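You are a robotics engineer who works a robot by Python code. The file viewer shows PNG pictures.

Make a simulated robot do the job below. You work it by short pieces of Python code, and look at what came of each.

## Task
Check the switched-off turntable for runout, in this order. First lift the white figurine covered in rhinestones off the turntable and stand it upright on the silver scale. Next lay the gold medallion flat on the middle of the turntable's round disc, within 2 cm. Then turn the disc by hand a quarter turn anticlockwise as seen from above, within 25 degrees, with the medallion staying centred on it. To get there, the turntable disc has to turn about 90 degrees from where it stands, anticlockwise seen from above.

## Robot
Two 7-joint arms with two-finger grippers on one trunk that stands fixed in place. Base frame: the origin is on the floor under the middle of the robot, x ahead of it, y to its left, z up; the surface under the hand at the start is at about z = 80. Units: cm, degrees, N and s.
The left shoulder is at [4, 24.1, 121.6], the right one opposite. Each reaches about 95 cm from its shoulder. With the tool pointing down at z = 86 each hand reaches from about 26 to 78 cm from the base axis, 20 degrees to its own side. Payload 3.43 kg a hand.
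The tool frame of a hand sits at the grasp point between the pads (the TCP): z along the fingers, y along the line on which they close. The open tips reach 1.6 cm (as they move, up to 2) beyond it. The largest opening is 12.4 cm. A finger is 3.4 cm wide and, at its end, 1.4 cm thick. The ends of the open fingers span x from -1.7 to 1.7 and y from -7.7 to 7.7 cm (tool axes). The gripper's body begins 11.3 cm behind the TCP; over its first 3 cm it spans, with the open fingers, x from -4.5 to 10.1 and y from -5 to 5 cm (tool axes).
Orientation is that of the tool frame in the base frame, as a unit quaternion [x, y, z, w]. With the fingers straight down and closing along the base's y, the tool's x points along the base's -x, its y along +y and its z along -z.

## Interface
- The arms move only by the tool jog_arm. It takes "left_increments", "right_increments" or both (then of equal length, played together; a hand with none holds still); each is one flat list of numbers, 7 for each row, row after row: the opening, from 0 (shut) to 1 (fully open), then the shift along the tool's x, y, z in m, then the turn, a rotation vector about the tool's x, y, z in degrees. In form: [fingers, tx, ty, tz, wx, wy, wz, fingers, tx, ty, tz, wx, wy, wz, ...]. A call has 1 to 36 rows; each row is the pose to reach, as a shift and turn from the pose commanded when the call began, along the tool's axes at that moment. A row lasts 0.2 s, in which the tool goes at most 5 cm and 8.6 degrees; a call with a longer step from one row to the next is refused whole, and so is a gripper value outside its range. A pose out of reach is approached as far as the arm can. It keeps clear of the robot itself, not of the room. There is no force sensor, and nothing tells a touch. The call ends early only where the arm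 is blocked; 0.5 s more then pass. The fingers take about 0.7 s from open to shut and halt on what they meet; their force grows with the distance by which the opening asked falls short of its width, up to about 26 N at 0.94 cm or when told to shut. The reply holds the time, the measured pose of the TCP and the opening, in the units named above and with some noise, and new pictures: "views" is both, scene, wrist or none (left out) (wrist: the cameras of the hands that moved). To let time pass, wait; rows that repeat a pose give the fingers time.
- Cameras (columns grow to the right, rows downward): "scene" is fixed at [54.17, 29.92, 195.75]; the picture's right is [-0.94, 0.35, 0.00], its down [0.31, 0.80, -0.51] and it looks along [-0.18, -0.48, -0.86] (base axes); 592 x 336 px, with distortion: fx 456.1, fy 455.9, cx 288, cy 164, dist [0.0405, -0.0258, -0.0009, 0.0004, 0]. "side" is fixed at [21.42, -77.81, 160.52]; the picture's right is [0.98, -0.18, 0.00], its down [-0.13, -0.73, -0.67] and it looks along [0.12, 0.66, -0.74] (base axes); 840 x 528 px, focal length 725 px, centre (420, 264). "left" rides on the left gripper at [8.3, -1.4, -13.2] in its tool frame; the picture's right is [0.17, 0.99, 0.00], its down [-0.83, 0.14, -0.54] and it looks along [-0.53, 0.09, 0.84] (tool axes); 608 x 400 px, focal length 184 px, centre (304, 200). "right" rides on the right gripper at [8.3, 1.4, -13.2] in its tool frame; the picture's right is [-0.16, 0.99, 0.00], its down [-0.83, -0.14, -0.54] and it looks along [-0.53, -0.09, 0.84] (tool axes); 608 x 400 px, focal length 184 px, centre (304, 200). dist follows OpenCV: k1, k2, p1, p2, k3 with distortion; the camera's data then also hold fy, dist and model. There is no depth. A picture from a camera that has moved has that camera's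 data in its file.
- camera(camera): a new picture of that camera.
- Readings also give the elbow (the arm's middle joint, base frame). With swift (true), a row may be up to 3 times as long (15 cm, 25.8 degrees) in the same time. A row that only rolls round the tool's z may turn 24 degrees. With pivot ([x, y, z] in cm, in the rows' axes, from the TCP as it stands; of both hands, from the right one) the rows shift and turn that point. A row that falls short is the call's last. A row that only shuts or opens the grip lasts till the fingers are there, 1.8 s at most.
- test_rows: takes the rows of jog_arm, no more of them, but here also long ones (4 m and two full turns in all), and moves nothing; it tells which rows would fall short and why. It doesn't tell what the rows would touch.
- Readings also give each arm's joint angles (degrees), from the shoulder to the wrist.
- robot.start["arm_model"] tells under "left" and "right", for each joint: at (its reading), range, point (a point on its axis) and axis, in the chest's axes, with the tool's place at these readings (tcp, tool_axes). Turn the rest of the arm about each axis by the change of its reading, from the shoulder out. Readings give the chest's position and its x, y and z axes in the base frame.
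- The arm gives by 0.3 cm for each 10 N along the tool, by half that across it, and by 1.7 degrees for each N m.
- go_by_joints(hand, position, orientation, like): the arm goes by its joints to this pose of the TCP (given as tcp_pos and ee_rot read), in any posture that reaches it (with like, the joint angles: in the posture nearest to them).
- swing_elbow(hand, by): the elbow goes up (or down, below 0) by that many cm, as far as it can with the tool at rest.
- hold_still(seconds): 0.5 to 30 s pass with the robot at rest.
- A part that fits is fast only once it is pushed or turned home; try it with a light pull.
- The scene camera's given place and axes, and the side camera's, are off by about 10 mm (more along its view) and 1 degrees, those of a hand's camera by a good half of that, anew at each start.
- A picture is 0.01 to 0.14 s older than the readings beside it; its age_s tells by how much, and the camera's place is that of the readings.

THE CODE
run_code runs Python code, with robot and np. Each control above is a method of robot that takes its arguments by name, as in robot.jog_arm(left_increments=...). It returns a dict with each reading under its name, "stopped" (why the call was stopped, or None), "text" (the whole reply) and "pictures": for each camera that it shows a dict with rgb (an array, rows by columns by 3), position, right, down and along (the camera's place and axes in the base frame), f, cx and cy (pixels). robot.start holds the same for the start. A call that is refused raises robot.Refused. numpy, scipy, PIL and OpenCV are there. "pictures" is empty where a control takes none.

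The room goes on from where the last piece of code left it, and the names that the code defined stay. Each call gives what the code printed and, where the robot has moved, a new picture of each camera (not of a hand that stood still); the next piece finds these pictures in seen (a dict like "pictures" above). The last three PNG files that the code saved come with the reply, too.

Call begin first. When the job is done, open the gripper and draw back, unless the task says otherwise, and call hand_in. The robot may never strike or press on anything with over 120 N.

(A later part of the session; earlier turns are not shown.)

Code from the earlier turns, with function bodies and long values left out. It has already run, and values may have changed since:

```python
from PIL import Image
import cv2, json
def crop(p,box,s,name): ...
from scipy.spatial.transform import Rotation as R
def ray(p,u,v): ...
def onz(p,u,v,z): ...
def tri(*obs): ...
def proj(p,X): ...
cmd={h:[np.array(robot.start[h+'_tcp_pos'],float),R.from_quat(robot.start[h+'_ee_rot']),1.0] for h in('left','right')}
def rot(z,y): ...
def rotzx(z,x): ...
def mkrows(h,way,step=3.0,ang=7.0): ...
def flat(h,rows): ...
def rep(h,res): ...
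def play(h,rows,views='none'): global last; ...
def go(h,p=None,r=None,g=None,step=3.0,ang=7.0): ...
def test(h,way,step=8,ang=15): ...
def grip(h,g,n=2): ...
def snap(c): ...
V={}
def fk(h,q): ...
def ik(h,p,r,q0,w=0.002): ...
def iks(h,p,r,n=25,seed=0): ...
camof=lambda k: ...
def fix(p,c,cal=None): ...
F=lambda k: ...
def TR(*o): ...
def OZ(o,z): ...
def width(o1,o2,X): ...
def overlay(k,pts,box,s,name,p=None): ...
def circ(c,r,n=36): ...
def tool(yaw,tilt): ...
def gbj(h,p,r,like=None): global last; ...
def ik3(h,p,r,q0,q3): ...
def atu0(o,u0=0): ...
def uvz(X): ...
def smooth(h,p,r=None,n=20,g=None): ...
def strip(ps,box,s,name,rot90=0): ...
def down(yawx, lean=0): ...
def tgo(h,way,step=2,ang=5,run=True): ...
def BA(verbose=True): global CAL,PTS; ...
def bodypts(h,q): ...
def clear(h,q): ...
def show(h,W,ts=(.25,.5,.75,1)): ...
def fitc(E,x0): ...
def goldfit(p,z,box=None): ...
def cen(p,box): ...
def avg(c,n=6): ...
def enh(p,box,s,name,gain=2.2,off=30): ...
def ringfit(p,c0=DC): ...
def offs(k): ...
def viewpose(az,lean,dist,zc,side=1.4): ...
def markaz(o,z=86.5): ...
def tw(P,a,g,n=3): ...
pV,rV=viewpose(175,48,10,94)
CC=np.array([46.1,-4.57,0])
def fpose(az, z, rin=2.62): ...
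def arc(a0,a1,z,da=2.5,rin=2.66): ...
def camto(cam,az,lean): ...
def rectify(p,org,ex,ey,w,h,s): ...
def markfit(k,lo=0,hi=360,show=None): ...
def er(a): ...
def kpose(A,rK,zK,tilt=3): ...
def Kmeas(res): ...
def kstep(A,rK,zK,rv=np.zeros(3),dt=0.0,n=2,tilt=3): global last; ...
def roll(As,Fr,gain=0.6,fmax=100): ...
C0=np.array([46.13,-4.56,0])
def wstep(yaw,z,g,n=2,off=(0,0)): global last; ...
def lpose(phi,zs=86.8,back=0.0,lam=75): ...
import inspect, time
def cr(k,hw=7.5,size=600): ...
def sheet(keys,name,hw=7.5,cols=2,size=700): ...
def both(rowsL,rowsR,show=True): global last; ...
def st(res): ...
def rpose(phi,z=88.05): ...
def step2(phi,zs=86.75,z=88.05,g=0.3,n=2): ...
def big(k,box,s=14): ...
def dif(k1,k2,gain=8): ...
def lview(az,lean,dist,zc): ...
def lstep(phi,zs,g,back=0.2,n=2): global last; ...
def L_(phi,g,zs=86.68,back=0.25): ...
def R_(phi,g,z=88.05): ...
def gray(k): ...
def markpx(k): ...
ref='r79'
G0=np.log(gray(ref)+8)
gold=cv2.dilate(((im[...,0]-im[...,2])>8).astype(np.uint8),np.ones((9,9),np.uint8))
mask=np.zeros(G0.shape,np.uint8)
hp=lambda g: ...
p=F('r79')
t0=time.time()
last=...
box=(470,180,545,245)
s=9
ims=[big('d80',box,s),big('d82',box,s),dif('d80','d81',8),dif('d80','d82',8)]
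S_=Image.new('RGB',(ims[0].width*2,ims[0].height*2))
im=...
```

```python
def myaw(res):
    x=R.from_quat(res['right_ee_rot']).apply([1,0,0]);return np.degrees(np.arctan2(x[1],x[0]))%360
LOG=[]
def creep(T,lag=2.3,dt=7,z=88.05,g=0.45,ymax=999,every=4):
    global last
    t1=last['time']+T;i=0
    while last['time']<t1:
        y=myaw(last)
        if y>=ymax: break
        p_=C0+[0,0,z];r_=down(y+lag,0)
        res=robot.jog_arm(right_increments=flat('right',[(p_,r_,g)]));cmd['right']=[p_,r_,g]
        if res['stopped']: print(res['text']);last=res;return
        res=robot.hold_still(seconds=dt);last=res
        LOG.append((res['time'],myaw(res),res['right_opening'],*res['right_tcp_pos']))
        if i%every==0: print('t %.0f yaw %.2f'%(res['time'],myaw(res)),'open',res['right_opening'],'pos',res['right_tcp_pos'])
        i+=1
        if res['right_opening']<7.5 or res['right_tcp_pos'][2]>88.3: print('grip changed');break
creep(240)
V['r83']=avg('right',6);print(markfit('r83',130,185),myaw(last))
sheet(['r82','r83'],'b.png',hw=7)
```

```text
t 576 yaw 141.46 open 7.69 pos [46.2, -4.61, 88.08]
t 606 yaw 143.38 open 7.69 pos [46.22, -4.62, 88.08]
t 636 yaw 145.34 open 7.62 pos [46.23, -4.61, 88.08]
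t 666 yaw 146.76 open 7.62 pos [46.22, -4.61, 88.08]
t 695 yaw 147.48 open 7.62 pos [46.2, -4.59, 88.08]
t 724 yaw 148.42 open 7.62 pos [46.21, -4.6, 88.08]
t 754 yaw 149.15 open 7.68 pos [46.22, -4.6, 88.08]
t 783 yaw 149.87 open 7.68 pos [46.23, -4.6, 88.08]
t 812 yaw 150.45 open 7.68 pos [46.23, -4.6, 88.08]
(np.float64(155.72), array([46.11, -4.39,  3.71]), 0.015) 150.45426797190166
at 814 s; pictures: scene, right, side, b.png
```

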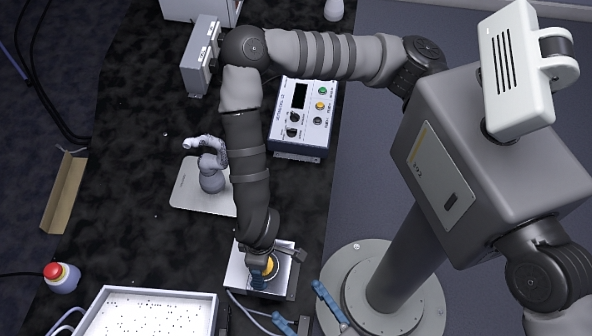

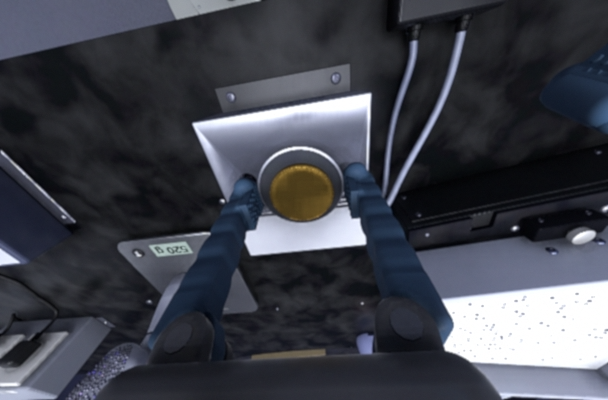

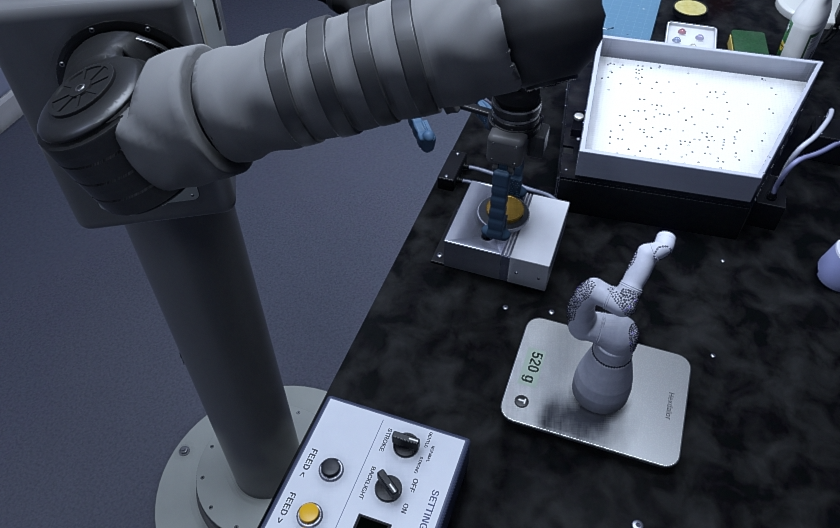

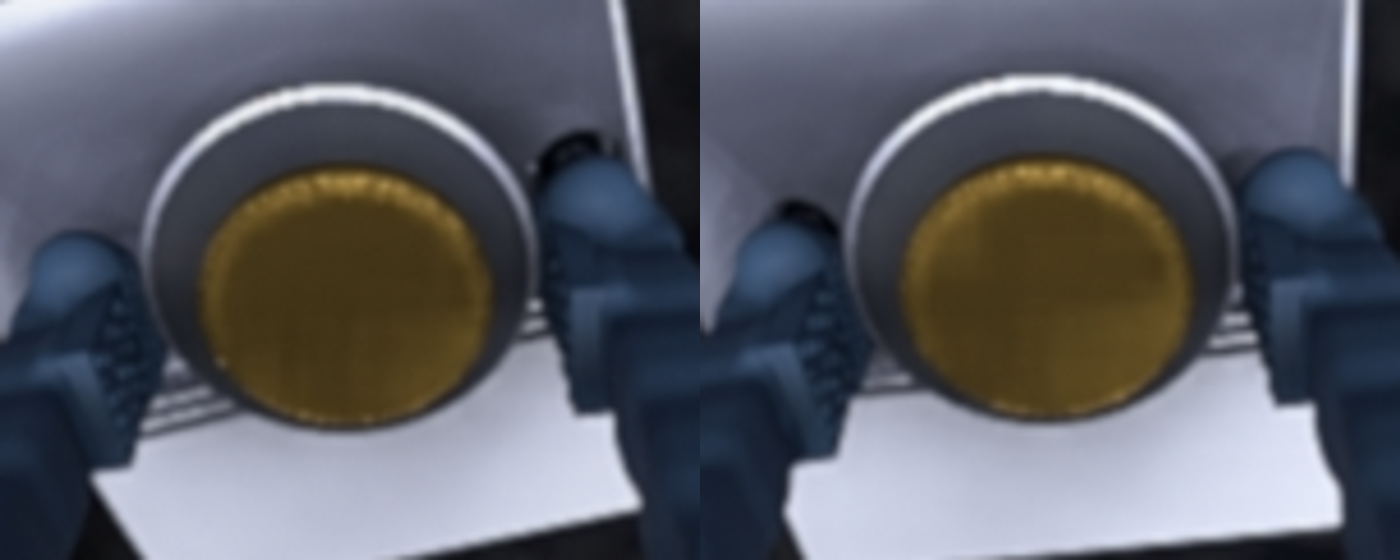

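```python
def release_and_view(key,lo=120,hi=235):
    y=myaw(last)
    wstep(y,88.05,0.45);wstep(y,88.05,0.76,3)
    tgo('right',[(C0+[0,0,92],down(y,0),0.76)])
    tgo('right',[(C0+[0,0,96],down(175,20),0.9),(pV,rV,None)])
    V[key]=avg('right',6);print(markfit(key,lo,hi))
release_and_view('r84')
sheet(['r79','r84'],'a.png',hw=6)
```

```text
yaw 150.5 z 88.05 g 5.58 pos [46.23 -4.6  88.08] e [ 0.1  -0.04  0.03] w [-0.05  0.25  0.  ] open 7.68 None
yaw 150.5 z 88.05 g 9.42 pos [46.23 -4.6  88.08] e [ 0.1  -0.04  0.03] w [-0.05  0.25  0.  ] open 9.36 None
right t 816.1 pos [46.1, -4.58, 91.98] err [-0.03 -0.02 -0.02] rerr [-0.11  0.03  0.  ] open 9.36 J [114.3, 15.0, -127.9, 106.9, -90.4, 64.8, -89.7] elb [37.61, -30.89, 134.61] stopped None
right t 819.3 pos [51.44, -6.33, 91.26] err [ 0.07  0.09 -0.08] rerr [ 0.02 -0.1  -0.13] open 11.18 J [119.0, -3.4, -145.4, 125.2, -160.2, 77.7, -48.6] elb [37.01, -20.41, 137.21] stopped None
(np.float64(154.89), array([46.04, -4.52,  3.75]), 0.292)
at 820 s; pictures: scene, right, side, a.png
```

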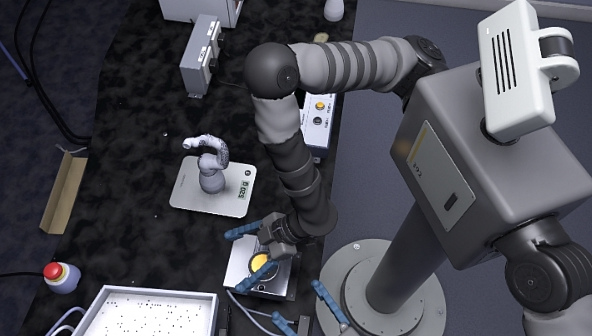

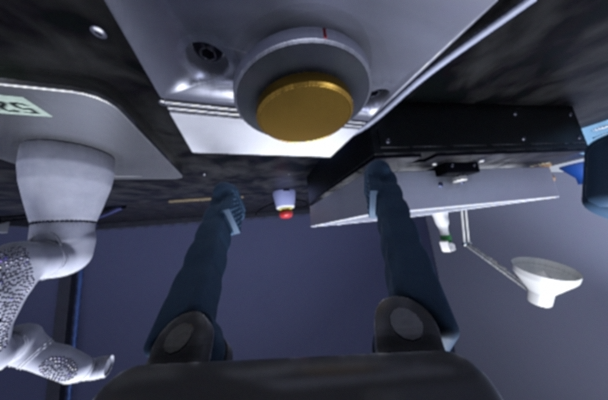

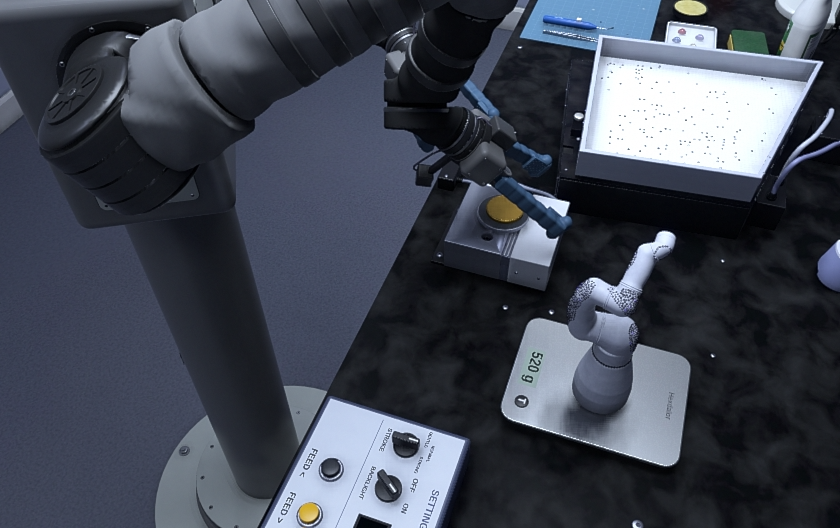

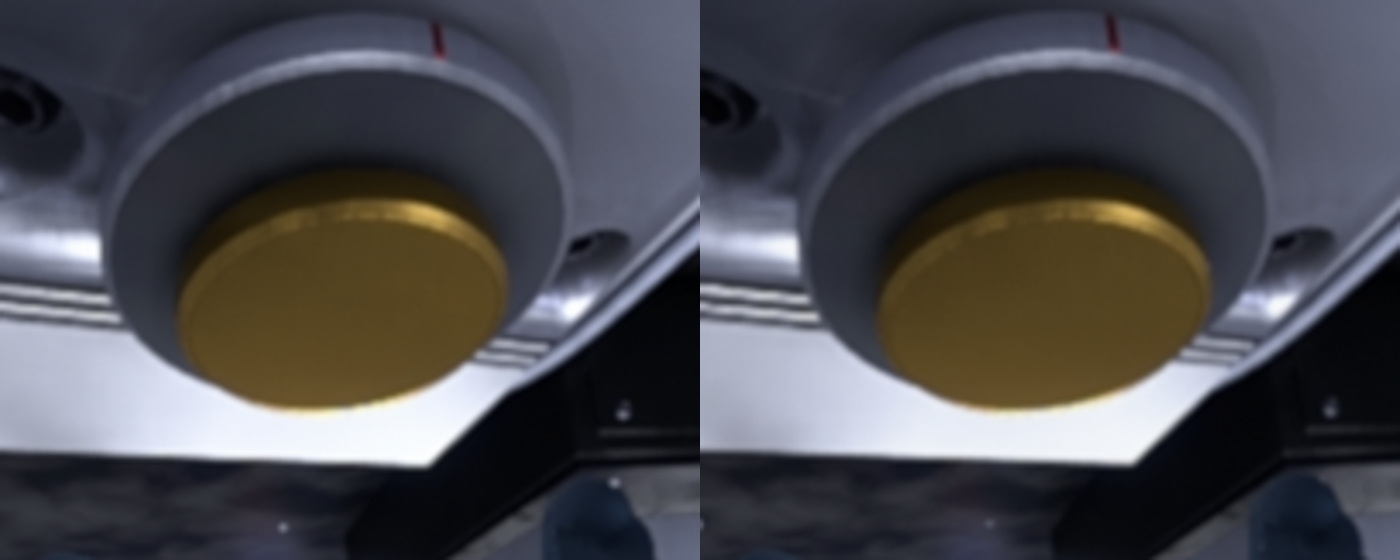

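```python
tgo('left',[(np.array([43.,14.,104.]),cmd['left'][1],1.0),(np.array([45.,24.,108.]),cmd['left'][1],1.0)])
def regrip(y):
    tgo('right',[(C0+[0,0,96],down(175,20),0.76)])
    tgo('right',[(C0+[0,0,92],down(y,0),0.76),(C0+[0,0,89],down(y,0),0.76)])
    wstep(y,88.05,0.76)
    for g in (0.68,0.62,0.45): wstep(y,88.05,g,3)
regrip(100)
t0=time.time()
creep(420,lag=2.4,every=8)
print(myaw(last),time.time()-t0)
```

```text
left t 823.4 pos [45.08, 23.91, 108.08] err [ 0.08 -0.09  0.08] rerr [0.   0.07 0.  ] open 12.42 J [19.8, 86.9, -30.0, 118.9, -34.5, 47.8, -96.4] elb [7.87, 60.39, 119.23] stopped None
right t 825.1 pos [46.17, -4.55, 95.88] err [ 0.04  0.01 -0.12] rerr [-0.01 -0.17 -0.24] open 9.37 J [127.0, 9.4, -132.8, 121.9, -111.0, 57.6, -82.5] elb [34.45, -27.79, 141.94] stopped None
right t 829.2 pos [46.15, -4.52, 88.97] err [ 0.02  0.04 -0.03] rerr [-0.01  0.16  0.07] open 9.37 J [110.6, 14.7, -128.5, 105.8, -93.5, 63.2, -37.6] elb [38.43, -30.83, 132.48] stopped None
yaw 100.0 z 88.05 g 9.42 pos [46.15 -4.4  88.  ] e [ 0.02  0.16 -0.05] w [0.07 0.09 0.14] open 9.37 None
yaw 100.0 z 88.05 g 8.43 pos [46.15 -4.4  87.99] e [ 0.02  0.16 -0.06] w [0.07 0.09 0.14] open 8.5 None
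yaw 100.0 z 88.05 g 7.68 pos [46.07 -4.45 87.92] e [-0.06  0.11 -0.13] w [0.15 0.18 0.14] open 7.74 None
yaw 100.0 z 88.05 g 5.58 pos [46.03 -4.45 87.93] e [-0.1   0.11 -0.12] w [-0.03  0.32 -0.51] open 7.62 None
t 841 yaw 101.12 open 7.69 pos [46.04, -4.43, 87.93]
t 902 yaw 115.07 open 7.66 pos [46.05, -4.44, 87.93]
t 964 yaw 127.64 open 7.66 pos [46.1, -4.67, 88.0]
t 1023 yaw 130.97 open 7.66 pos [46.09, -4.53, 87.99]
t 1082 yaw 134.46 open 7.66 pos [46.08, -4.53, 88.01]
t 1142 yaw 138.67 open 7.65 pos [46.33, -4.59, 88.1]
t 1202 yaw 142.30 open 7.69 pos [46.31, -4.55, 88.08]
143.78204066124195 621.3947913646698
at 1254 s; pictures: scene, right, left, side
```

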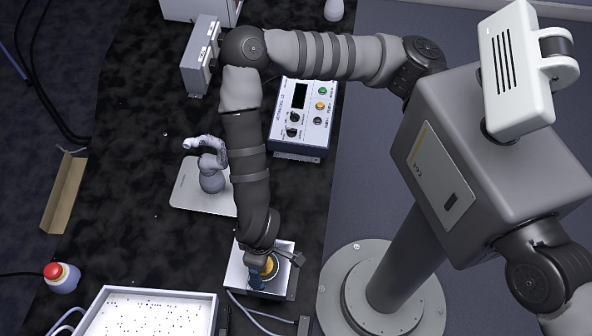

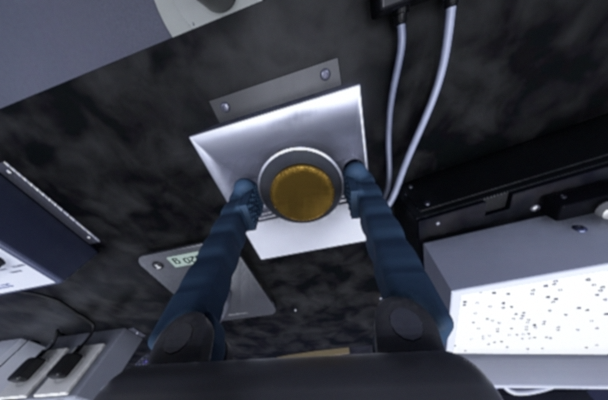

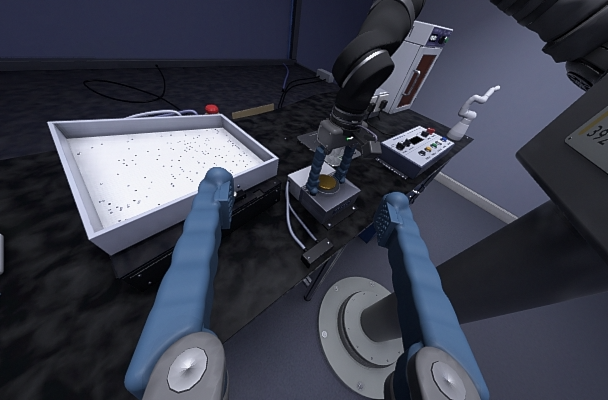

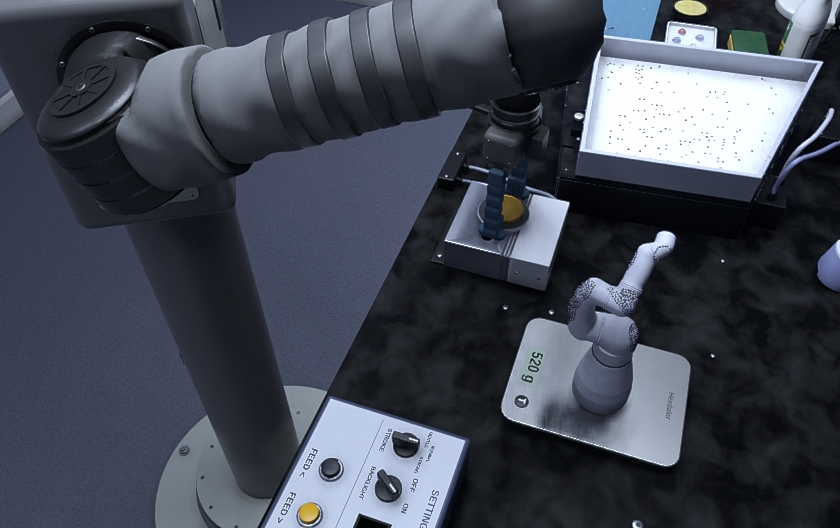

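```python
V['r85']=avg('right',6);print(markfit('r85',135,190),myaw(last))
t0=time.time()
creep(480,lag=2.2,dt=8,every=8)
V['r86']=avg('right',6);print(markfit('r86',140,200),myaw(last),time.time()-t0)
```

```text
(np.float64(162.05), array([46.07, -4.55,  3.7 ]), 0.023) 143.78204066124195
t 1263 yaw 144.00 open 7.69 pos [46.31, -4.55, 88.08]
t 1331 yaw 145.56 open 7.69 pos [46.3, -4.54, 88.07]
t 1398 yaw 147.01 open 7.69 pos [46.31, -4.55, 88.08]
t 1466 yaw 148.42 open 7.69 pos [46.31, -4.54, 88.09]
t 1533 yaw 149.73 open 7.69 pos [46.32, -4.54, 88.1]
t 1600 yaw 150.93 open 7.69 pos [46.33, -4.54, 88.1]
t 1667 yaw 152.34 open 7.69 pos [46.33, -4.54, 88.11]
t 1734 yaw 153.65 open 7.69 pos [46.33, -4.54, 88.12]
(np.float64(169.04), array([46.15, -4.41,  3.68]), 0.029) 153.76129968120904 742.6366000175476
at 1743 s; pictures: scene, right, side
```

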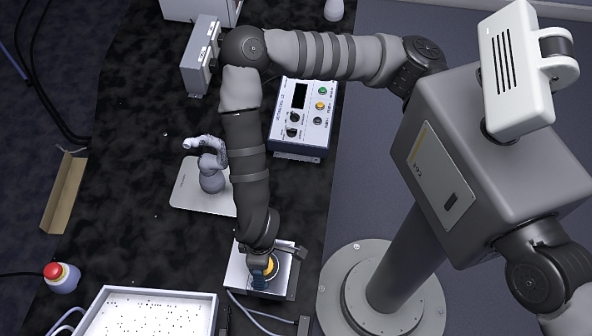

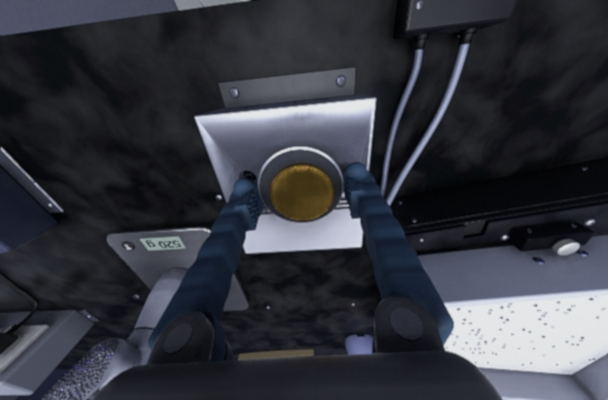

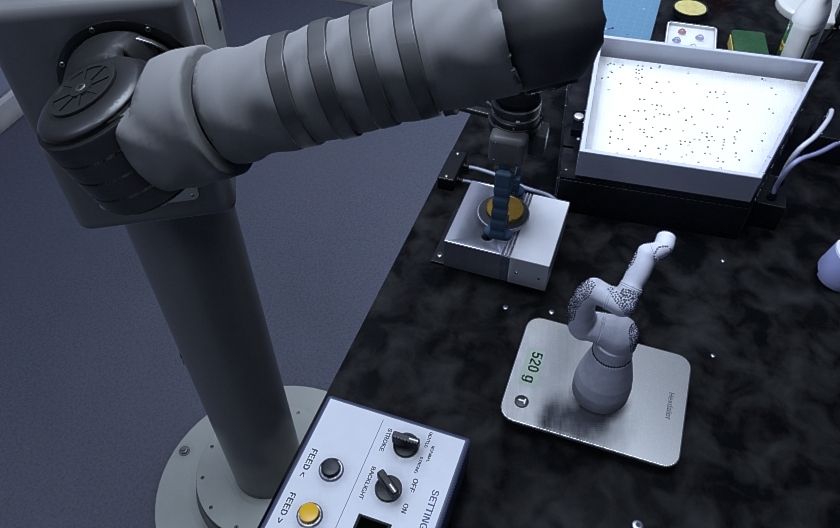

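```python
t0=time.time()
creep(600,lag=2.2,dt=8,every=12)
V['r87']=avg('right',6);print(markfit('r87',150,210),myaw(last),time.time()-t0)
```

```text
t 1752 yaw 153.87 open 7.69 pos [46.34, -4.54, 88.12]
t 1852 yaw 156.10 open 7.69 pos [46.33, -4.53, 88.12]
t 1953 yaw 158.32 open 7.69 pos [46.34, -4.53, 88.13]
t 2054 yaw 160.55 open 7.69 pos [46.34, -4.53, 88.13]
t 2155 yaw 163.79 open 7.69 pos [46.14, -4.38, 88.0]
t 2256 yaw 167.37 open 7.69 pos [46.15, -4.37, 88.0]
(np.float64(177.63), array([46.21, -4.41,  3.72]), 0.03) 169.78755719529613 901.1069648265839
at 2349 s; pictures: scene, right, side
```

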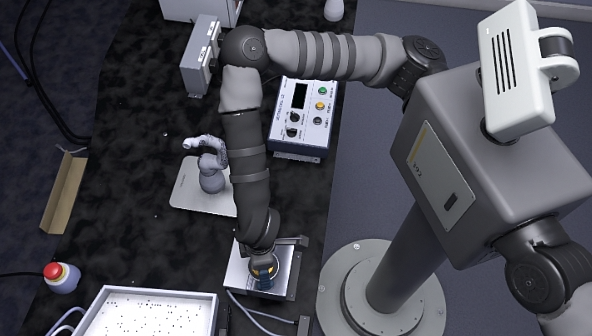

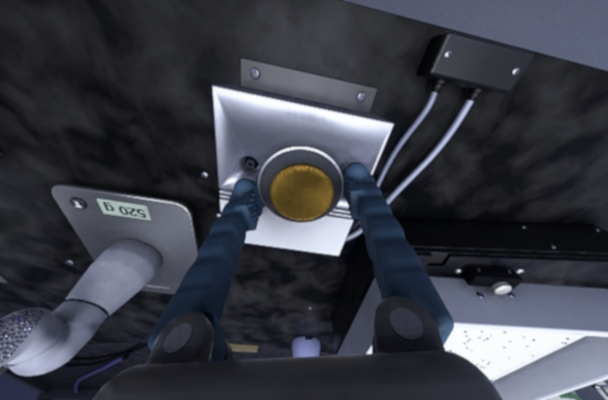

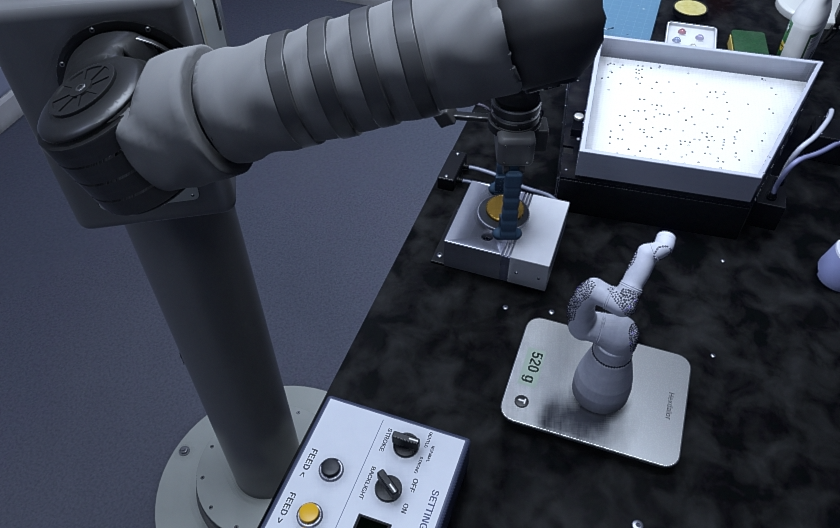

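```python
t0=time.time()
creep(600,lag=2.2,dt=8,every=12,ymax=215)
V['r88']=avg('right',6);print(markfit('r88',160,215),myaw(last),time.time()-t0,last['right_joint angles'])
```

```text
t 2358 yaw 169.79 open 7.65 pos [46.15, -4.36, 88.0]
t 2458 yaw 171.98 open 7.65 pos [46.15, -4.36, 87.99]
t 2559 yaw 174.04 open 7.65 pos [46.15, -4.35, 87.99]
t 2660 yaw 176.10 open 7.65 pos [46.13, -4.35, 88.0]
t 2760 yaw 178.05 open 7.69 pos [46.12, -4.34, 88.0]
t 2860 yaw 180.00 open 7.69 pos [46.11, -4.34, 88.0]
(np.float64(185.25), array([46.17, -4.41,  3.72]), 0.028) 181.83353202167274 828.8845465183258 [110.7, 13.2, -130.3, 105.6, -92.9, 61.0, -117.8]
at 2953 s; pictures: scene, right, side
```

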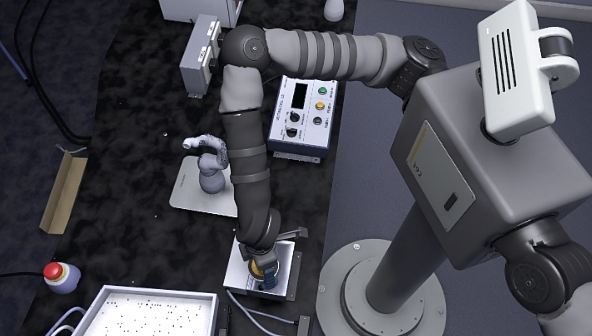

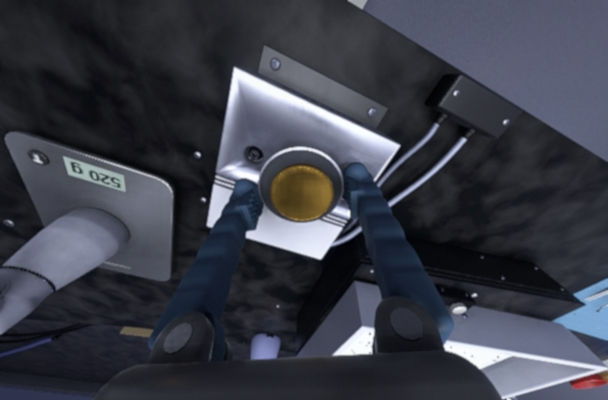

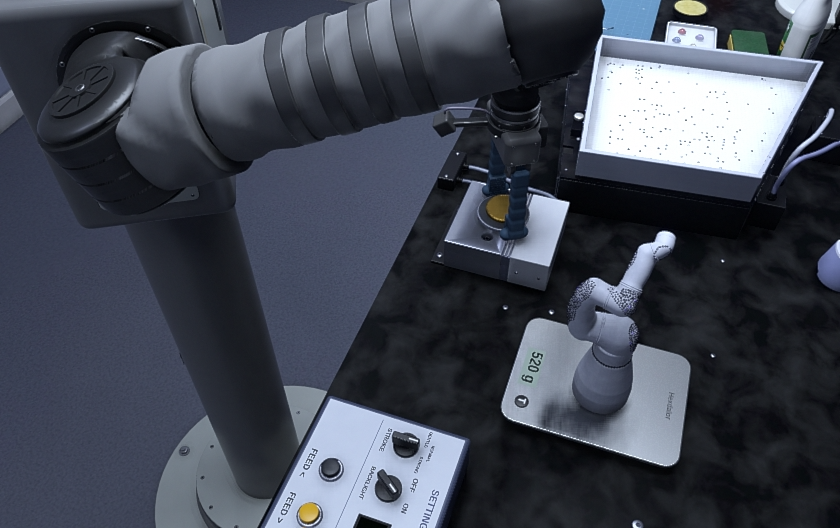

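```python
t0=time.time()
creep(620,lag=2.25,dt=8,every=12,ymax=215)
V['r89']=avg('right',6);print(markfit('r89',170,225),myaw(last),time.time()-t0,last['right_joint angles'])
```

```text
t 2961 yaw 181.95 open 7.69 pos [46.11, -4.33, 88.0]
t 3061 yaw 183.90 open 7.69 pos [46.1, -4.33, 88.0]
t 3162 yaw 185.73 open 7.69 pos [46.1, -4.33, 88.0]
t 3263 yaw 187.68 open 7.69 pos [46.11, -4.32, 88.0]
t 3363 yaw 189.52 open 7.69 pos [46.1, -4.32, 88.0]
t 3464 yaw 191.36 open 7.69 pos [46.1, -4.32, 88.0]
t 3565 yaw 193.44 open 7.69 pos [46.11, -4.32, 88.0]
(np.float64(194.75), array([45.92, -4.53,  3.66]), 0.027) 193.66733115229232 784.5897982120514 [110.6, 13.3, -130.3, 105.4, -92.6, 61.1, -130.0]
at 3574 s; pictures: scene, right, side
```

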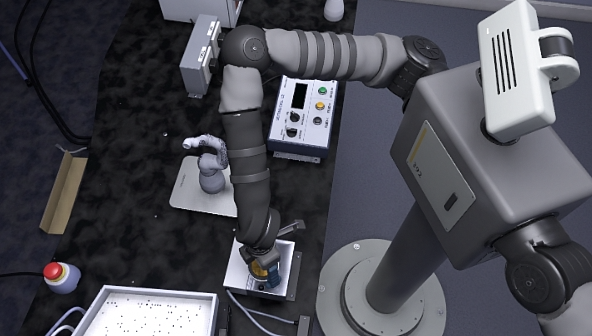

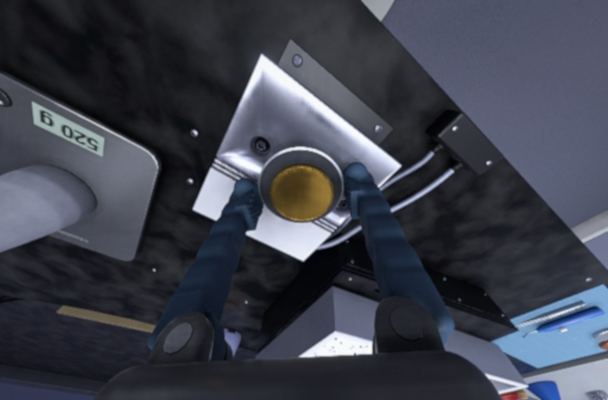

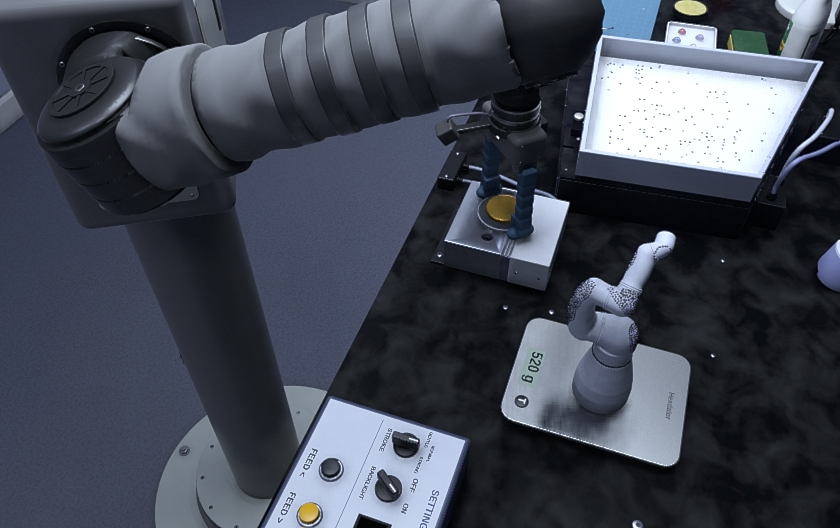

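```python
t0=time.time()
creep(620,lag=2.25,dt=8,every=12,ymax=215)
V['r90']=avg('right',6);print(markfit('r90',180,235),myaw(last),time.time()-t0,last['right_joint angles'])
```

```text
t 3583 yaw 193.78 open 7.69 pos [46.13, -4.61, 88.04]
t 3684 yaw 195.87 open 7.69 pos [46.13, -4.61, 88.04]
t 3784 yaw 198.06 open 7.69 pos [46.14, -4.6, 88.03]
t 3885 yaw 200.51 open 7.69 pos [46.15, -4.6, 88.03]
t 3986 yaw 204.24 open 7.69 pos [46.13, -4.44, 88.06]
t 4087 yaw 206.71 open 7.69 pos [46.1, -4.44, 88.07]
t 4187 yaw 208.96 open 7.64 pos [46.1, -4.44, 88.07]
(np.float64(203.17), array([46.04, -4.62,  3.68]), 0.013) 208.961968438424 770.2240891456604 [110.6, 13.4, -130.2, 105.5, -92.7, 60.8, -145.3]
at 4197 s; pictures: scene, right, side
```

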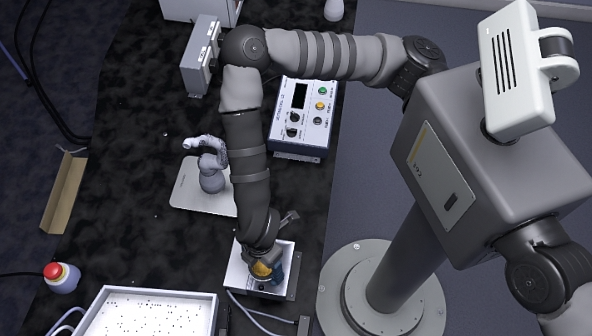

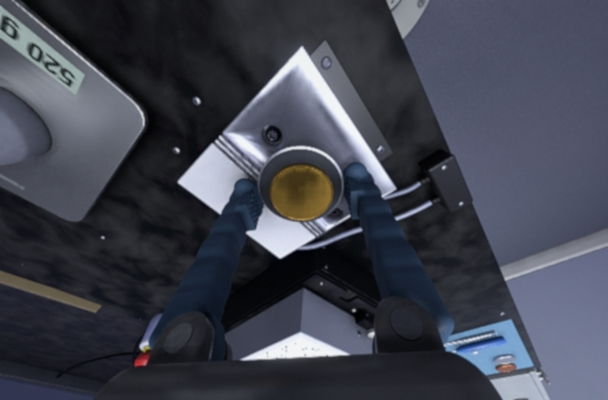

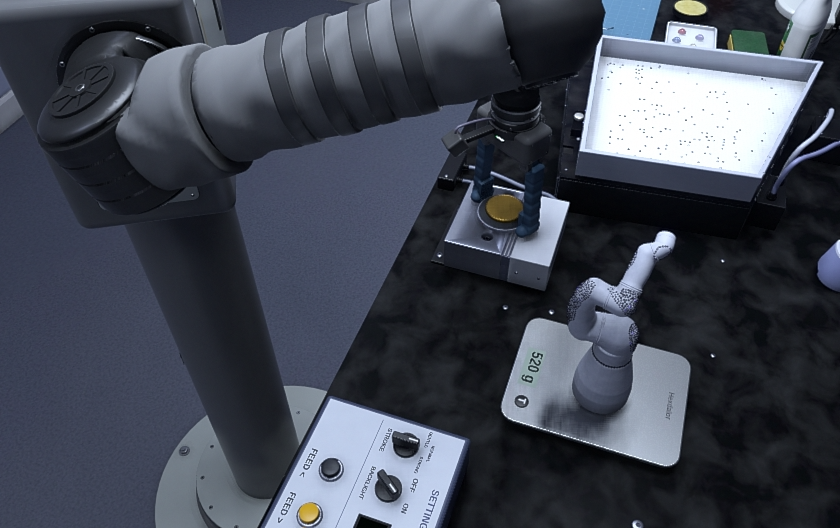

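```python
release_and_view('r91',170,240)
sheet(['r79','r91'],'a.png',hw=6)
V['d91']=avg('side',4)
```

```text
yaw 209.0 z 88.05 g 5.58 pos [46.1  -4.44 88.07] e [-0.03  0.12  0.02] w [ 0.25 -0.05  0.11] open 7.64 None
yaw 209.0 z 88.05 g 9.42 pos [46.06 -4.65 87.99] e [-0.07 -0.09 -0.06] w [ 0.17 -0.19 -0.36] open 9.37 None
right t 4199.1 pos [46.11, -4.47, 92.1] err [-0.02  0.09  0.1 ] rerr [ 0.17 -0.19 -0.36] open 9.37 J [114.7, 15.0, -128.1, 107.2, -90.1, 64.1, -147.5] elb [37.33, -30.88, 135.01] stopped None
right t 4202.5 pos [51.21, -6.49, 91.4] err [-0.16 -0.07  0.06] rerr [ 0.32  0.04 -0.5 ] open 11.14 J [117.5, -1.0, -143.5, 125.6, -161.4, 80.5, -51.6] elb [37.6, -21.64, 136.06] stopped None
(np.float64(201.57), array([46.  , -4.39,  3.73]), 0.149)
at 4204 s; pictures: scene, right, side, a.png
```

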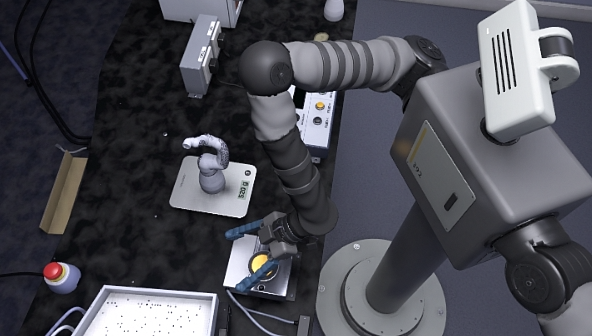

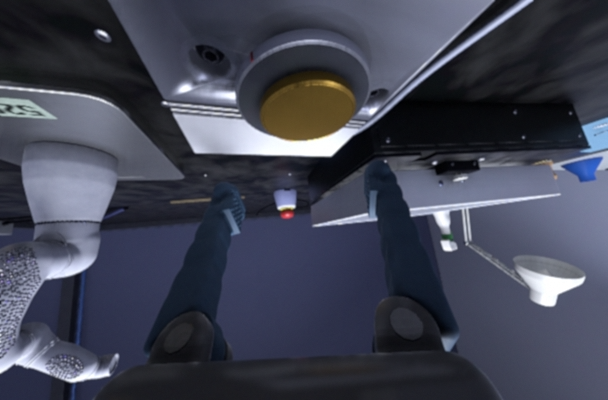

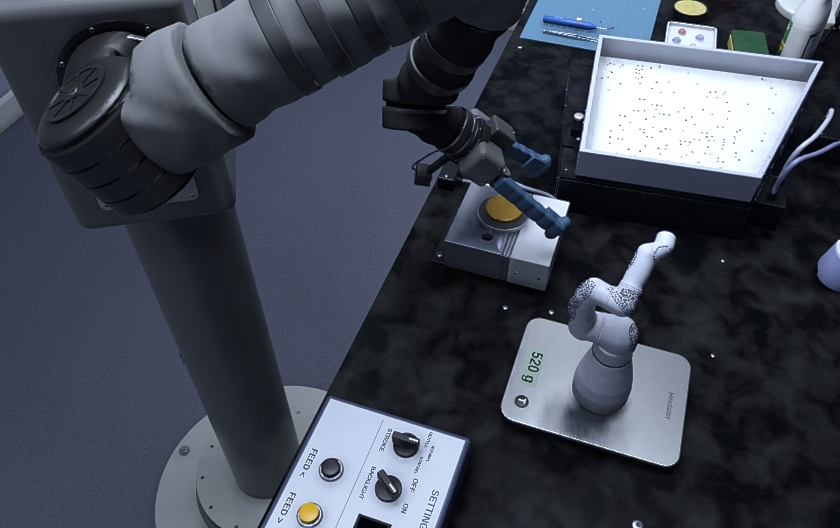

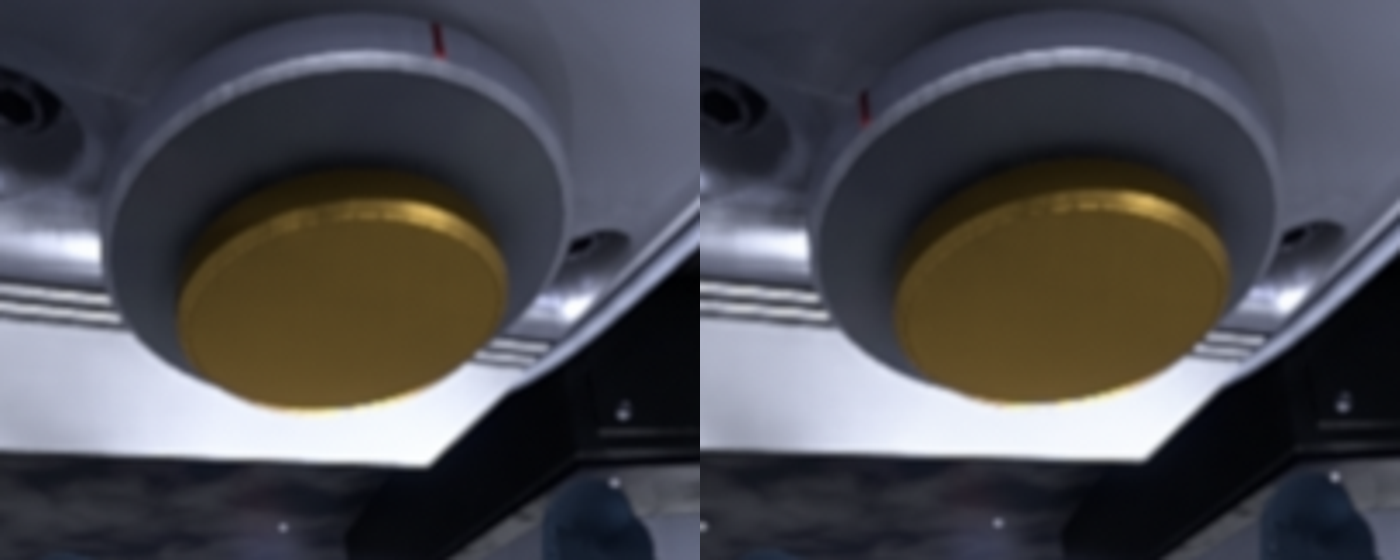

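```python
regrip(150)
t0=time.time()
creep(620,lag=2.25,dt=8,every=12,ymax=220)
print(myaw(last),time.time()-t0,last['right_joint angles'])
```

```text
right t 4205.6 pos [46.13, -4.4, 96.08] err [0.   0.16 0.08] rerr [ 0.04 -0.19 -0.58] open 9.36 J [124.7, 11.5, -129.9, 121.9, -113.4, 62.2, -84.3] elb [35.12, -29.24, 140.87] stopped None
right t 4208.0 pos [46.16, -4.67, 89.2] err [ 0.03 -0.11  0.2 ] rerr [-0.11  0.03 -0.38] open 9.36 J [110.2, 15.1, -127.7, 106.0, -94.6, 64.4, -86.9] elb [38.49, -31.28, 132.31] stopped None
yaw 150.0 z 88.05 g 9.42 pos [46.14 -4.47 88.  ] e [ 0.01  0.09 -0.05] w [-0.11  0.03 -0.38] open 9.36 None
yaw 150.0 z 88.05 g 8.43 pos [46.14 -4.46 88.  ] e [ 0.01  0.1  -0.05] w [-0.11  0.03 -0.38] open 8.48 None
yaw 150.0 z 88.05 g 7.68 pos [46.13 -4.48 88.  ] e [ 0.    0.08 -0.05] w [-0.11  0.03 -0.38] open 7.69 None
yaw 150.0 z 88.05 g 5.58 pos [46.13 -4.48 88.  ] e [ 0.    0.08 -0.05] w [-0.11  0.03 -0.27] open 7.69 None
t 4221 yaw 149.87 open 7.69 pos [46.13, -4.48, 88.0]
t 4322 yaw 151.62 open 7.69 pos [46.13, -4.48, 87.99]
t 4422 yaw 153.29 open 7.69 pos [46.13, -4.48, 87.99]
t 4522 yaw 155.40 open 7.69 pos [46.13, -4.48, 87.99]
t 4623 yaw 157.63 open 7.69 pos [46.14, -4.47, 87.99]
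t 4724 yaw 159.61 open 7.69 pos [46.14, -4.47, 87.99]
t 4824 yaw 162.51 open 7.69 pos [46.16, -4.54, 88.11]
162.8648033130338 589.8877255916595 [109.6, 14.2, -128.9, 105.3, -94.3, 62.7, -99.6]
at 4833 s; pictures: scene, right, side
```

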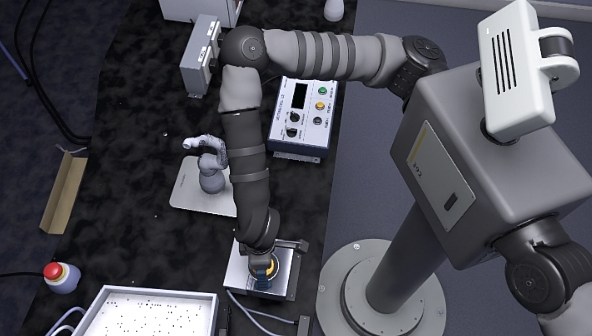

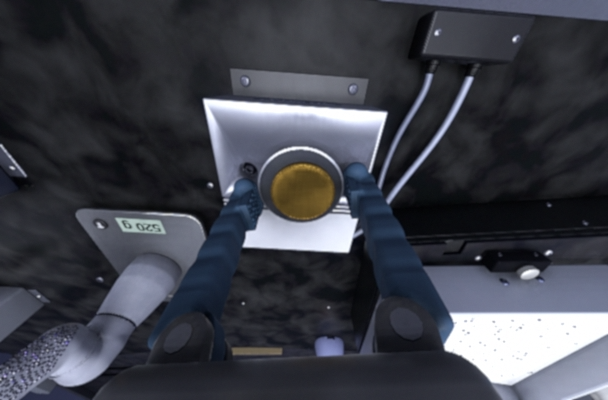

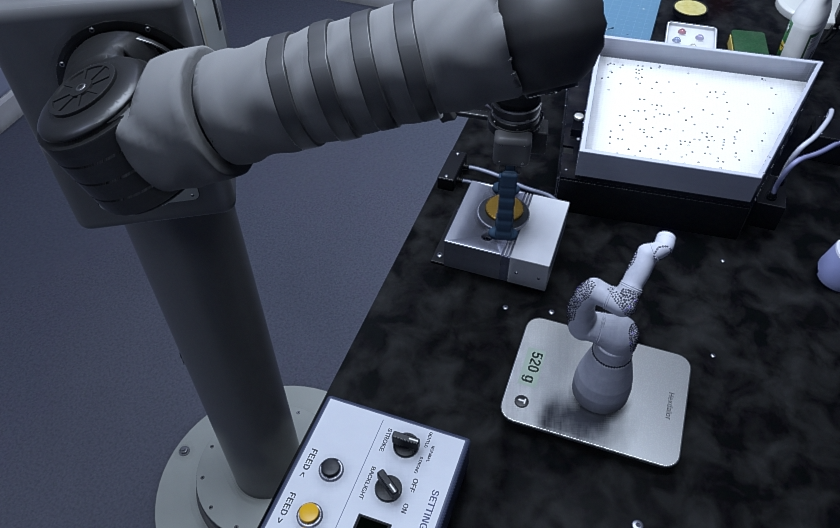

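```python
t0=time.time()
creep(720,lag=2.25,dt=8,every=14,ymax=220)
print(myaw(last),time.time()-t0,last['right_joint angles'])
```

```text
t 4842 yaw 162.98 open 7.69 pos [46.17, -4.54, 88.11]
t 4959 yaw 166.45 open 7.69 pos [46.16, -4.53, 88.11]
t 5076 yaw 168.86 open 7.65 pos [46.18, -4.53, 88.11]
t 5193 yaw 171.17 open 7.65 pos [46.18, -4.52, 88.11]
t 5310 yaw 173.23 open 7.65 pos [46.18, -4.52, 88.11]
t 5427 yaw 175.19 open 7.65 pos [46.18, -4.51, 88.11]
t 5544 yaw 177.25 open 7.65 pos [46.19, -4.51, 88.11]
177.36474433025813 708.4367830753326 [109.7, 14.0, -129.1, 105.3, -94.1, 62.6, -114.2]
at 5560 s; pictures: scene, right, side
```

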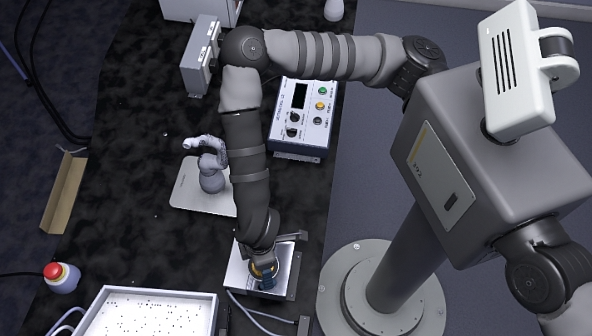

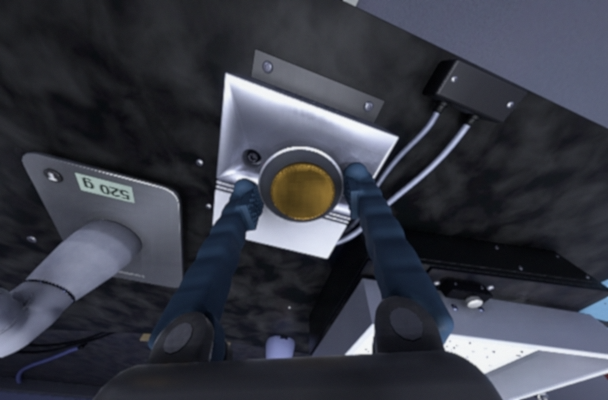

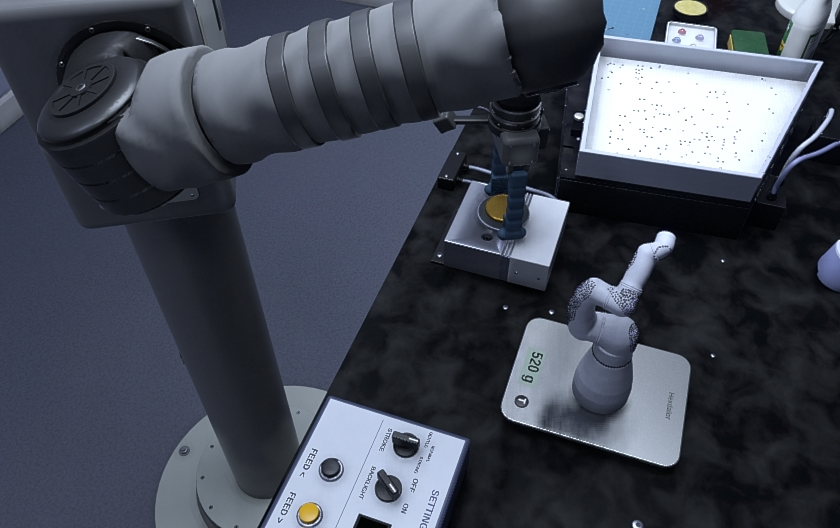

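```python
t0=time.time()
creep(720,lag=2.25,dt=8,every=14,ymax=220)
print(myaw(last),time.time()-t0,last['right_joint angles'])
V['d92']=avg('side',8);V['r92']=avg('right',6)
for k in ('d92','r92'):
    try: print(k,markfit(k,205,250))
    except Exception as e: print(k,e)
big('d92',(470,180,545,245),14).save('a.png')
```

```text
t 5569 yaw 177.59 open 7.65 pos [46.19, -4.51, 88.11]
t 5686 yaw 179.43 open 7.7 pos [46.18, -4.5, 88.11]
t 5802 yaw 181.15 open 7.7 pos [46.19, -4.5, 88.1]
t 5919 yaw 182.86 open 7.7 pos [46.18, -4.49, 88.11]
t 6036 yaw 184.47 open 7.7 pos [46.18, -4.49, 88.11]
t 6152 yaw 186.19 open 7.7 pos [46.18, -4.49, 88.11]
t 6270 yaw 187.80 open 7.7 pos [46.18, -4.45, 88.08]
188.02435030085564 854.0025041103363 [109.8, 14.1, -129.2, 105.6, -94.3, 62.2, -124.2]
d92 (np.float64(227.99), array([46.06, -4.79,  3.68]), 0.027)
r92 (np.float64(246.97), array([46.14, -4.53,  3.69]), 0.052)
at 6289 s; pictures: scene, right, side, a.png
```

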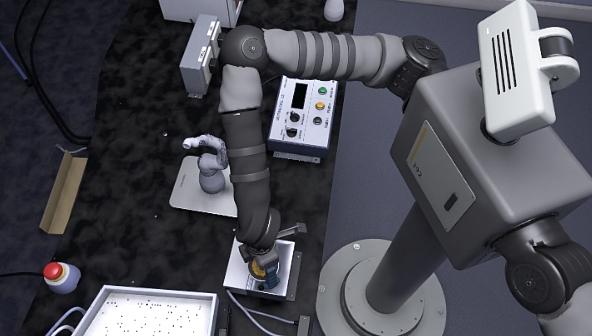

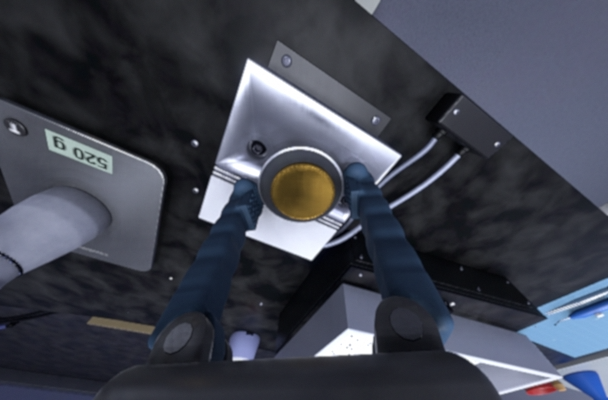

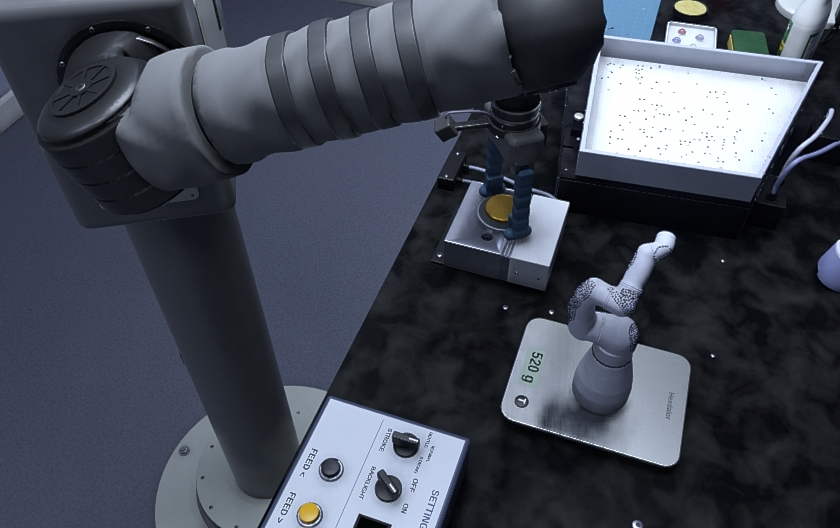

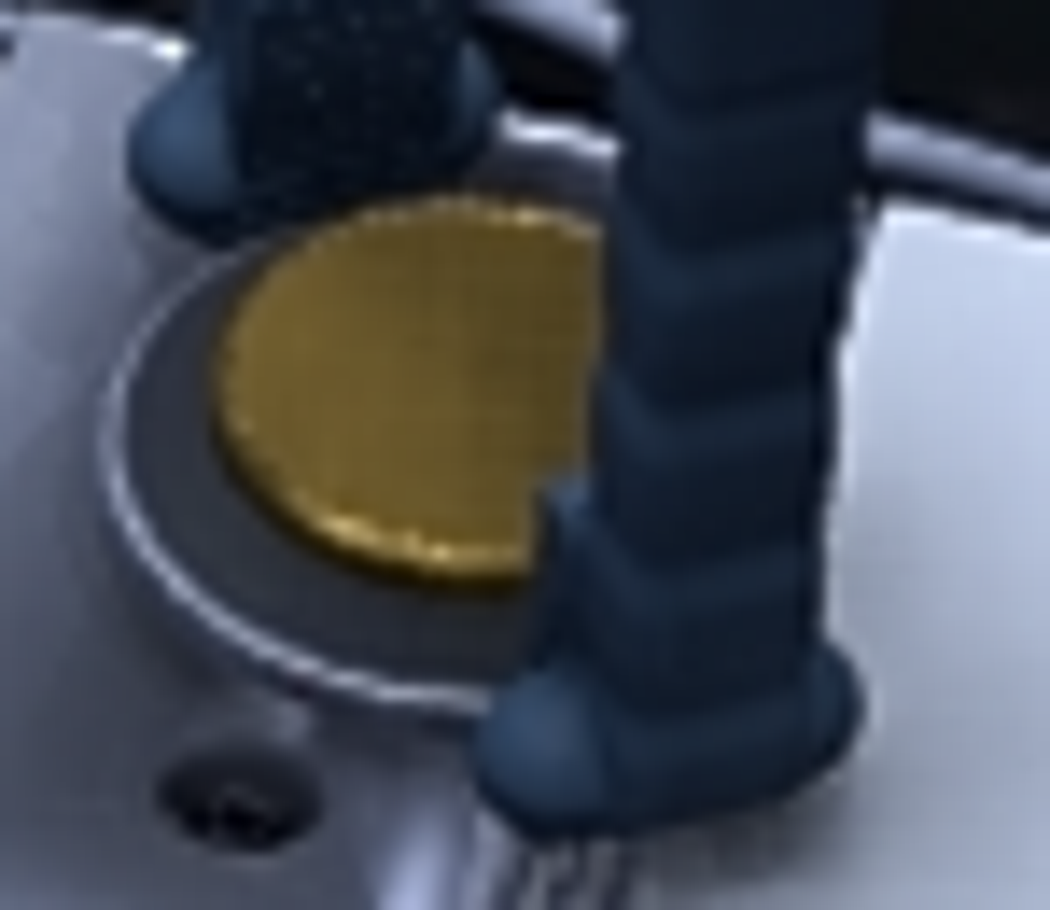

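```python
t0=time.time()
creep(830,lag=2.25,dt=8,every=16,ymax=220)
print(myaw(last),time.time()-t0,last['right_joint angles'])
V['d93']=avg('side',8);V['r93']=avg('right',6)
for k in ('d93','r93'):
    try: print(k,markfit(k,215,258))
    except Exception as e: print(k,e)
```

```text
t 6297 yaw 188.26 open 7.7 pos [46.18, -4.45, 88.08]
t 6431 yaw 189.98 open 7.7 pos [46.18, -4.45, 88.08]
t 6565 yaw 191.82 open 7.7 pos [46.18, -4.45, 88.08]
t 6699 yaw 193.55 open 7.7 pos [46.17, -4.44, 88.08]
t 6832 yaw 195.29 open 7.7 pos [46.17, -4.44, 88.08]
t 6966 yaw 197.14 open 7.7 pos [46.17, -4.44, 88.08]
t 7099 yaw 199.23 open 7.7 pos [46.17, -4.43, 88.08]
199.45165821668482 871.8723306655884 [109.9, 14.2, -129.2, 105.7, -94.2, 61.9, -135.7]
d93 (np.float64(229.43), array([45.94, -4.77,  3.58]), 0.015)
r93 (np.float64(248.2), array([46.13, -4.43,  3.7 ]), 0.022)
at 7127 s; pictures: scene, right, side
```

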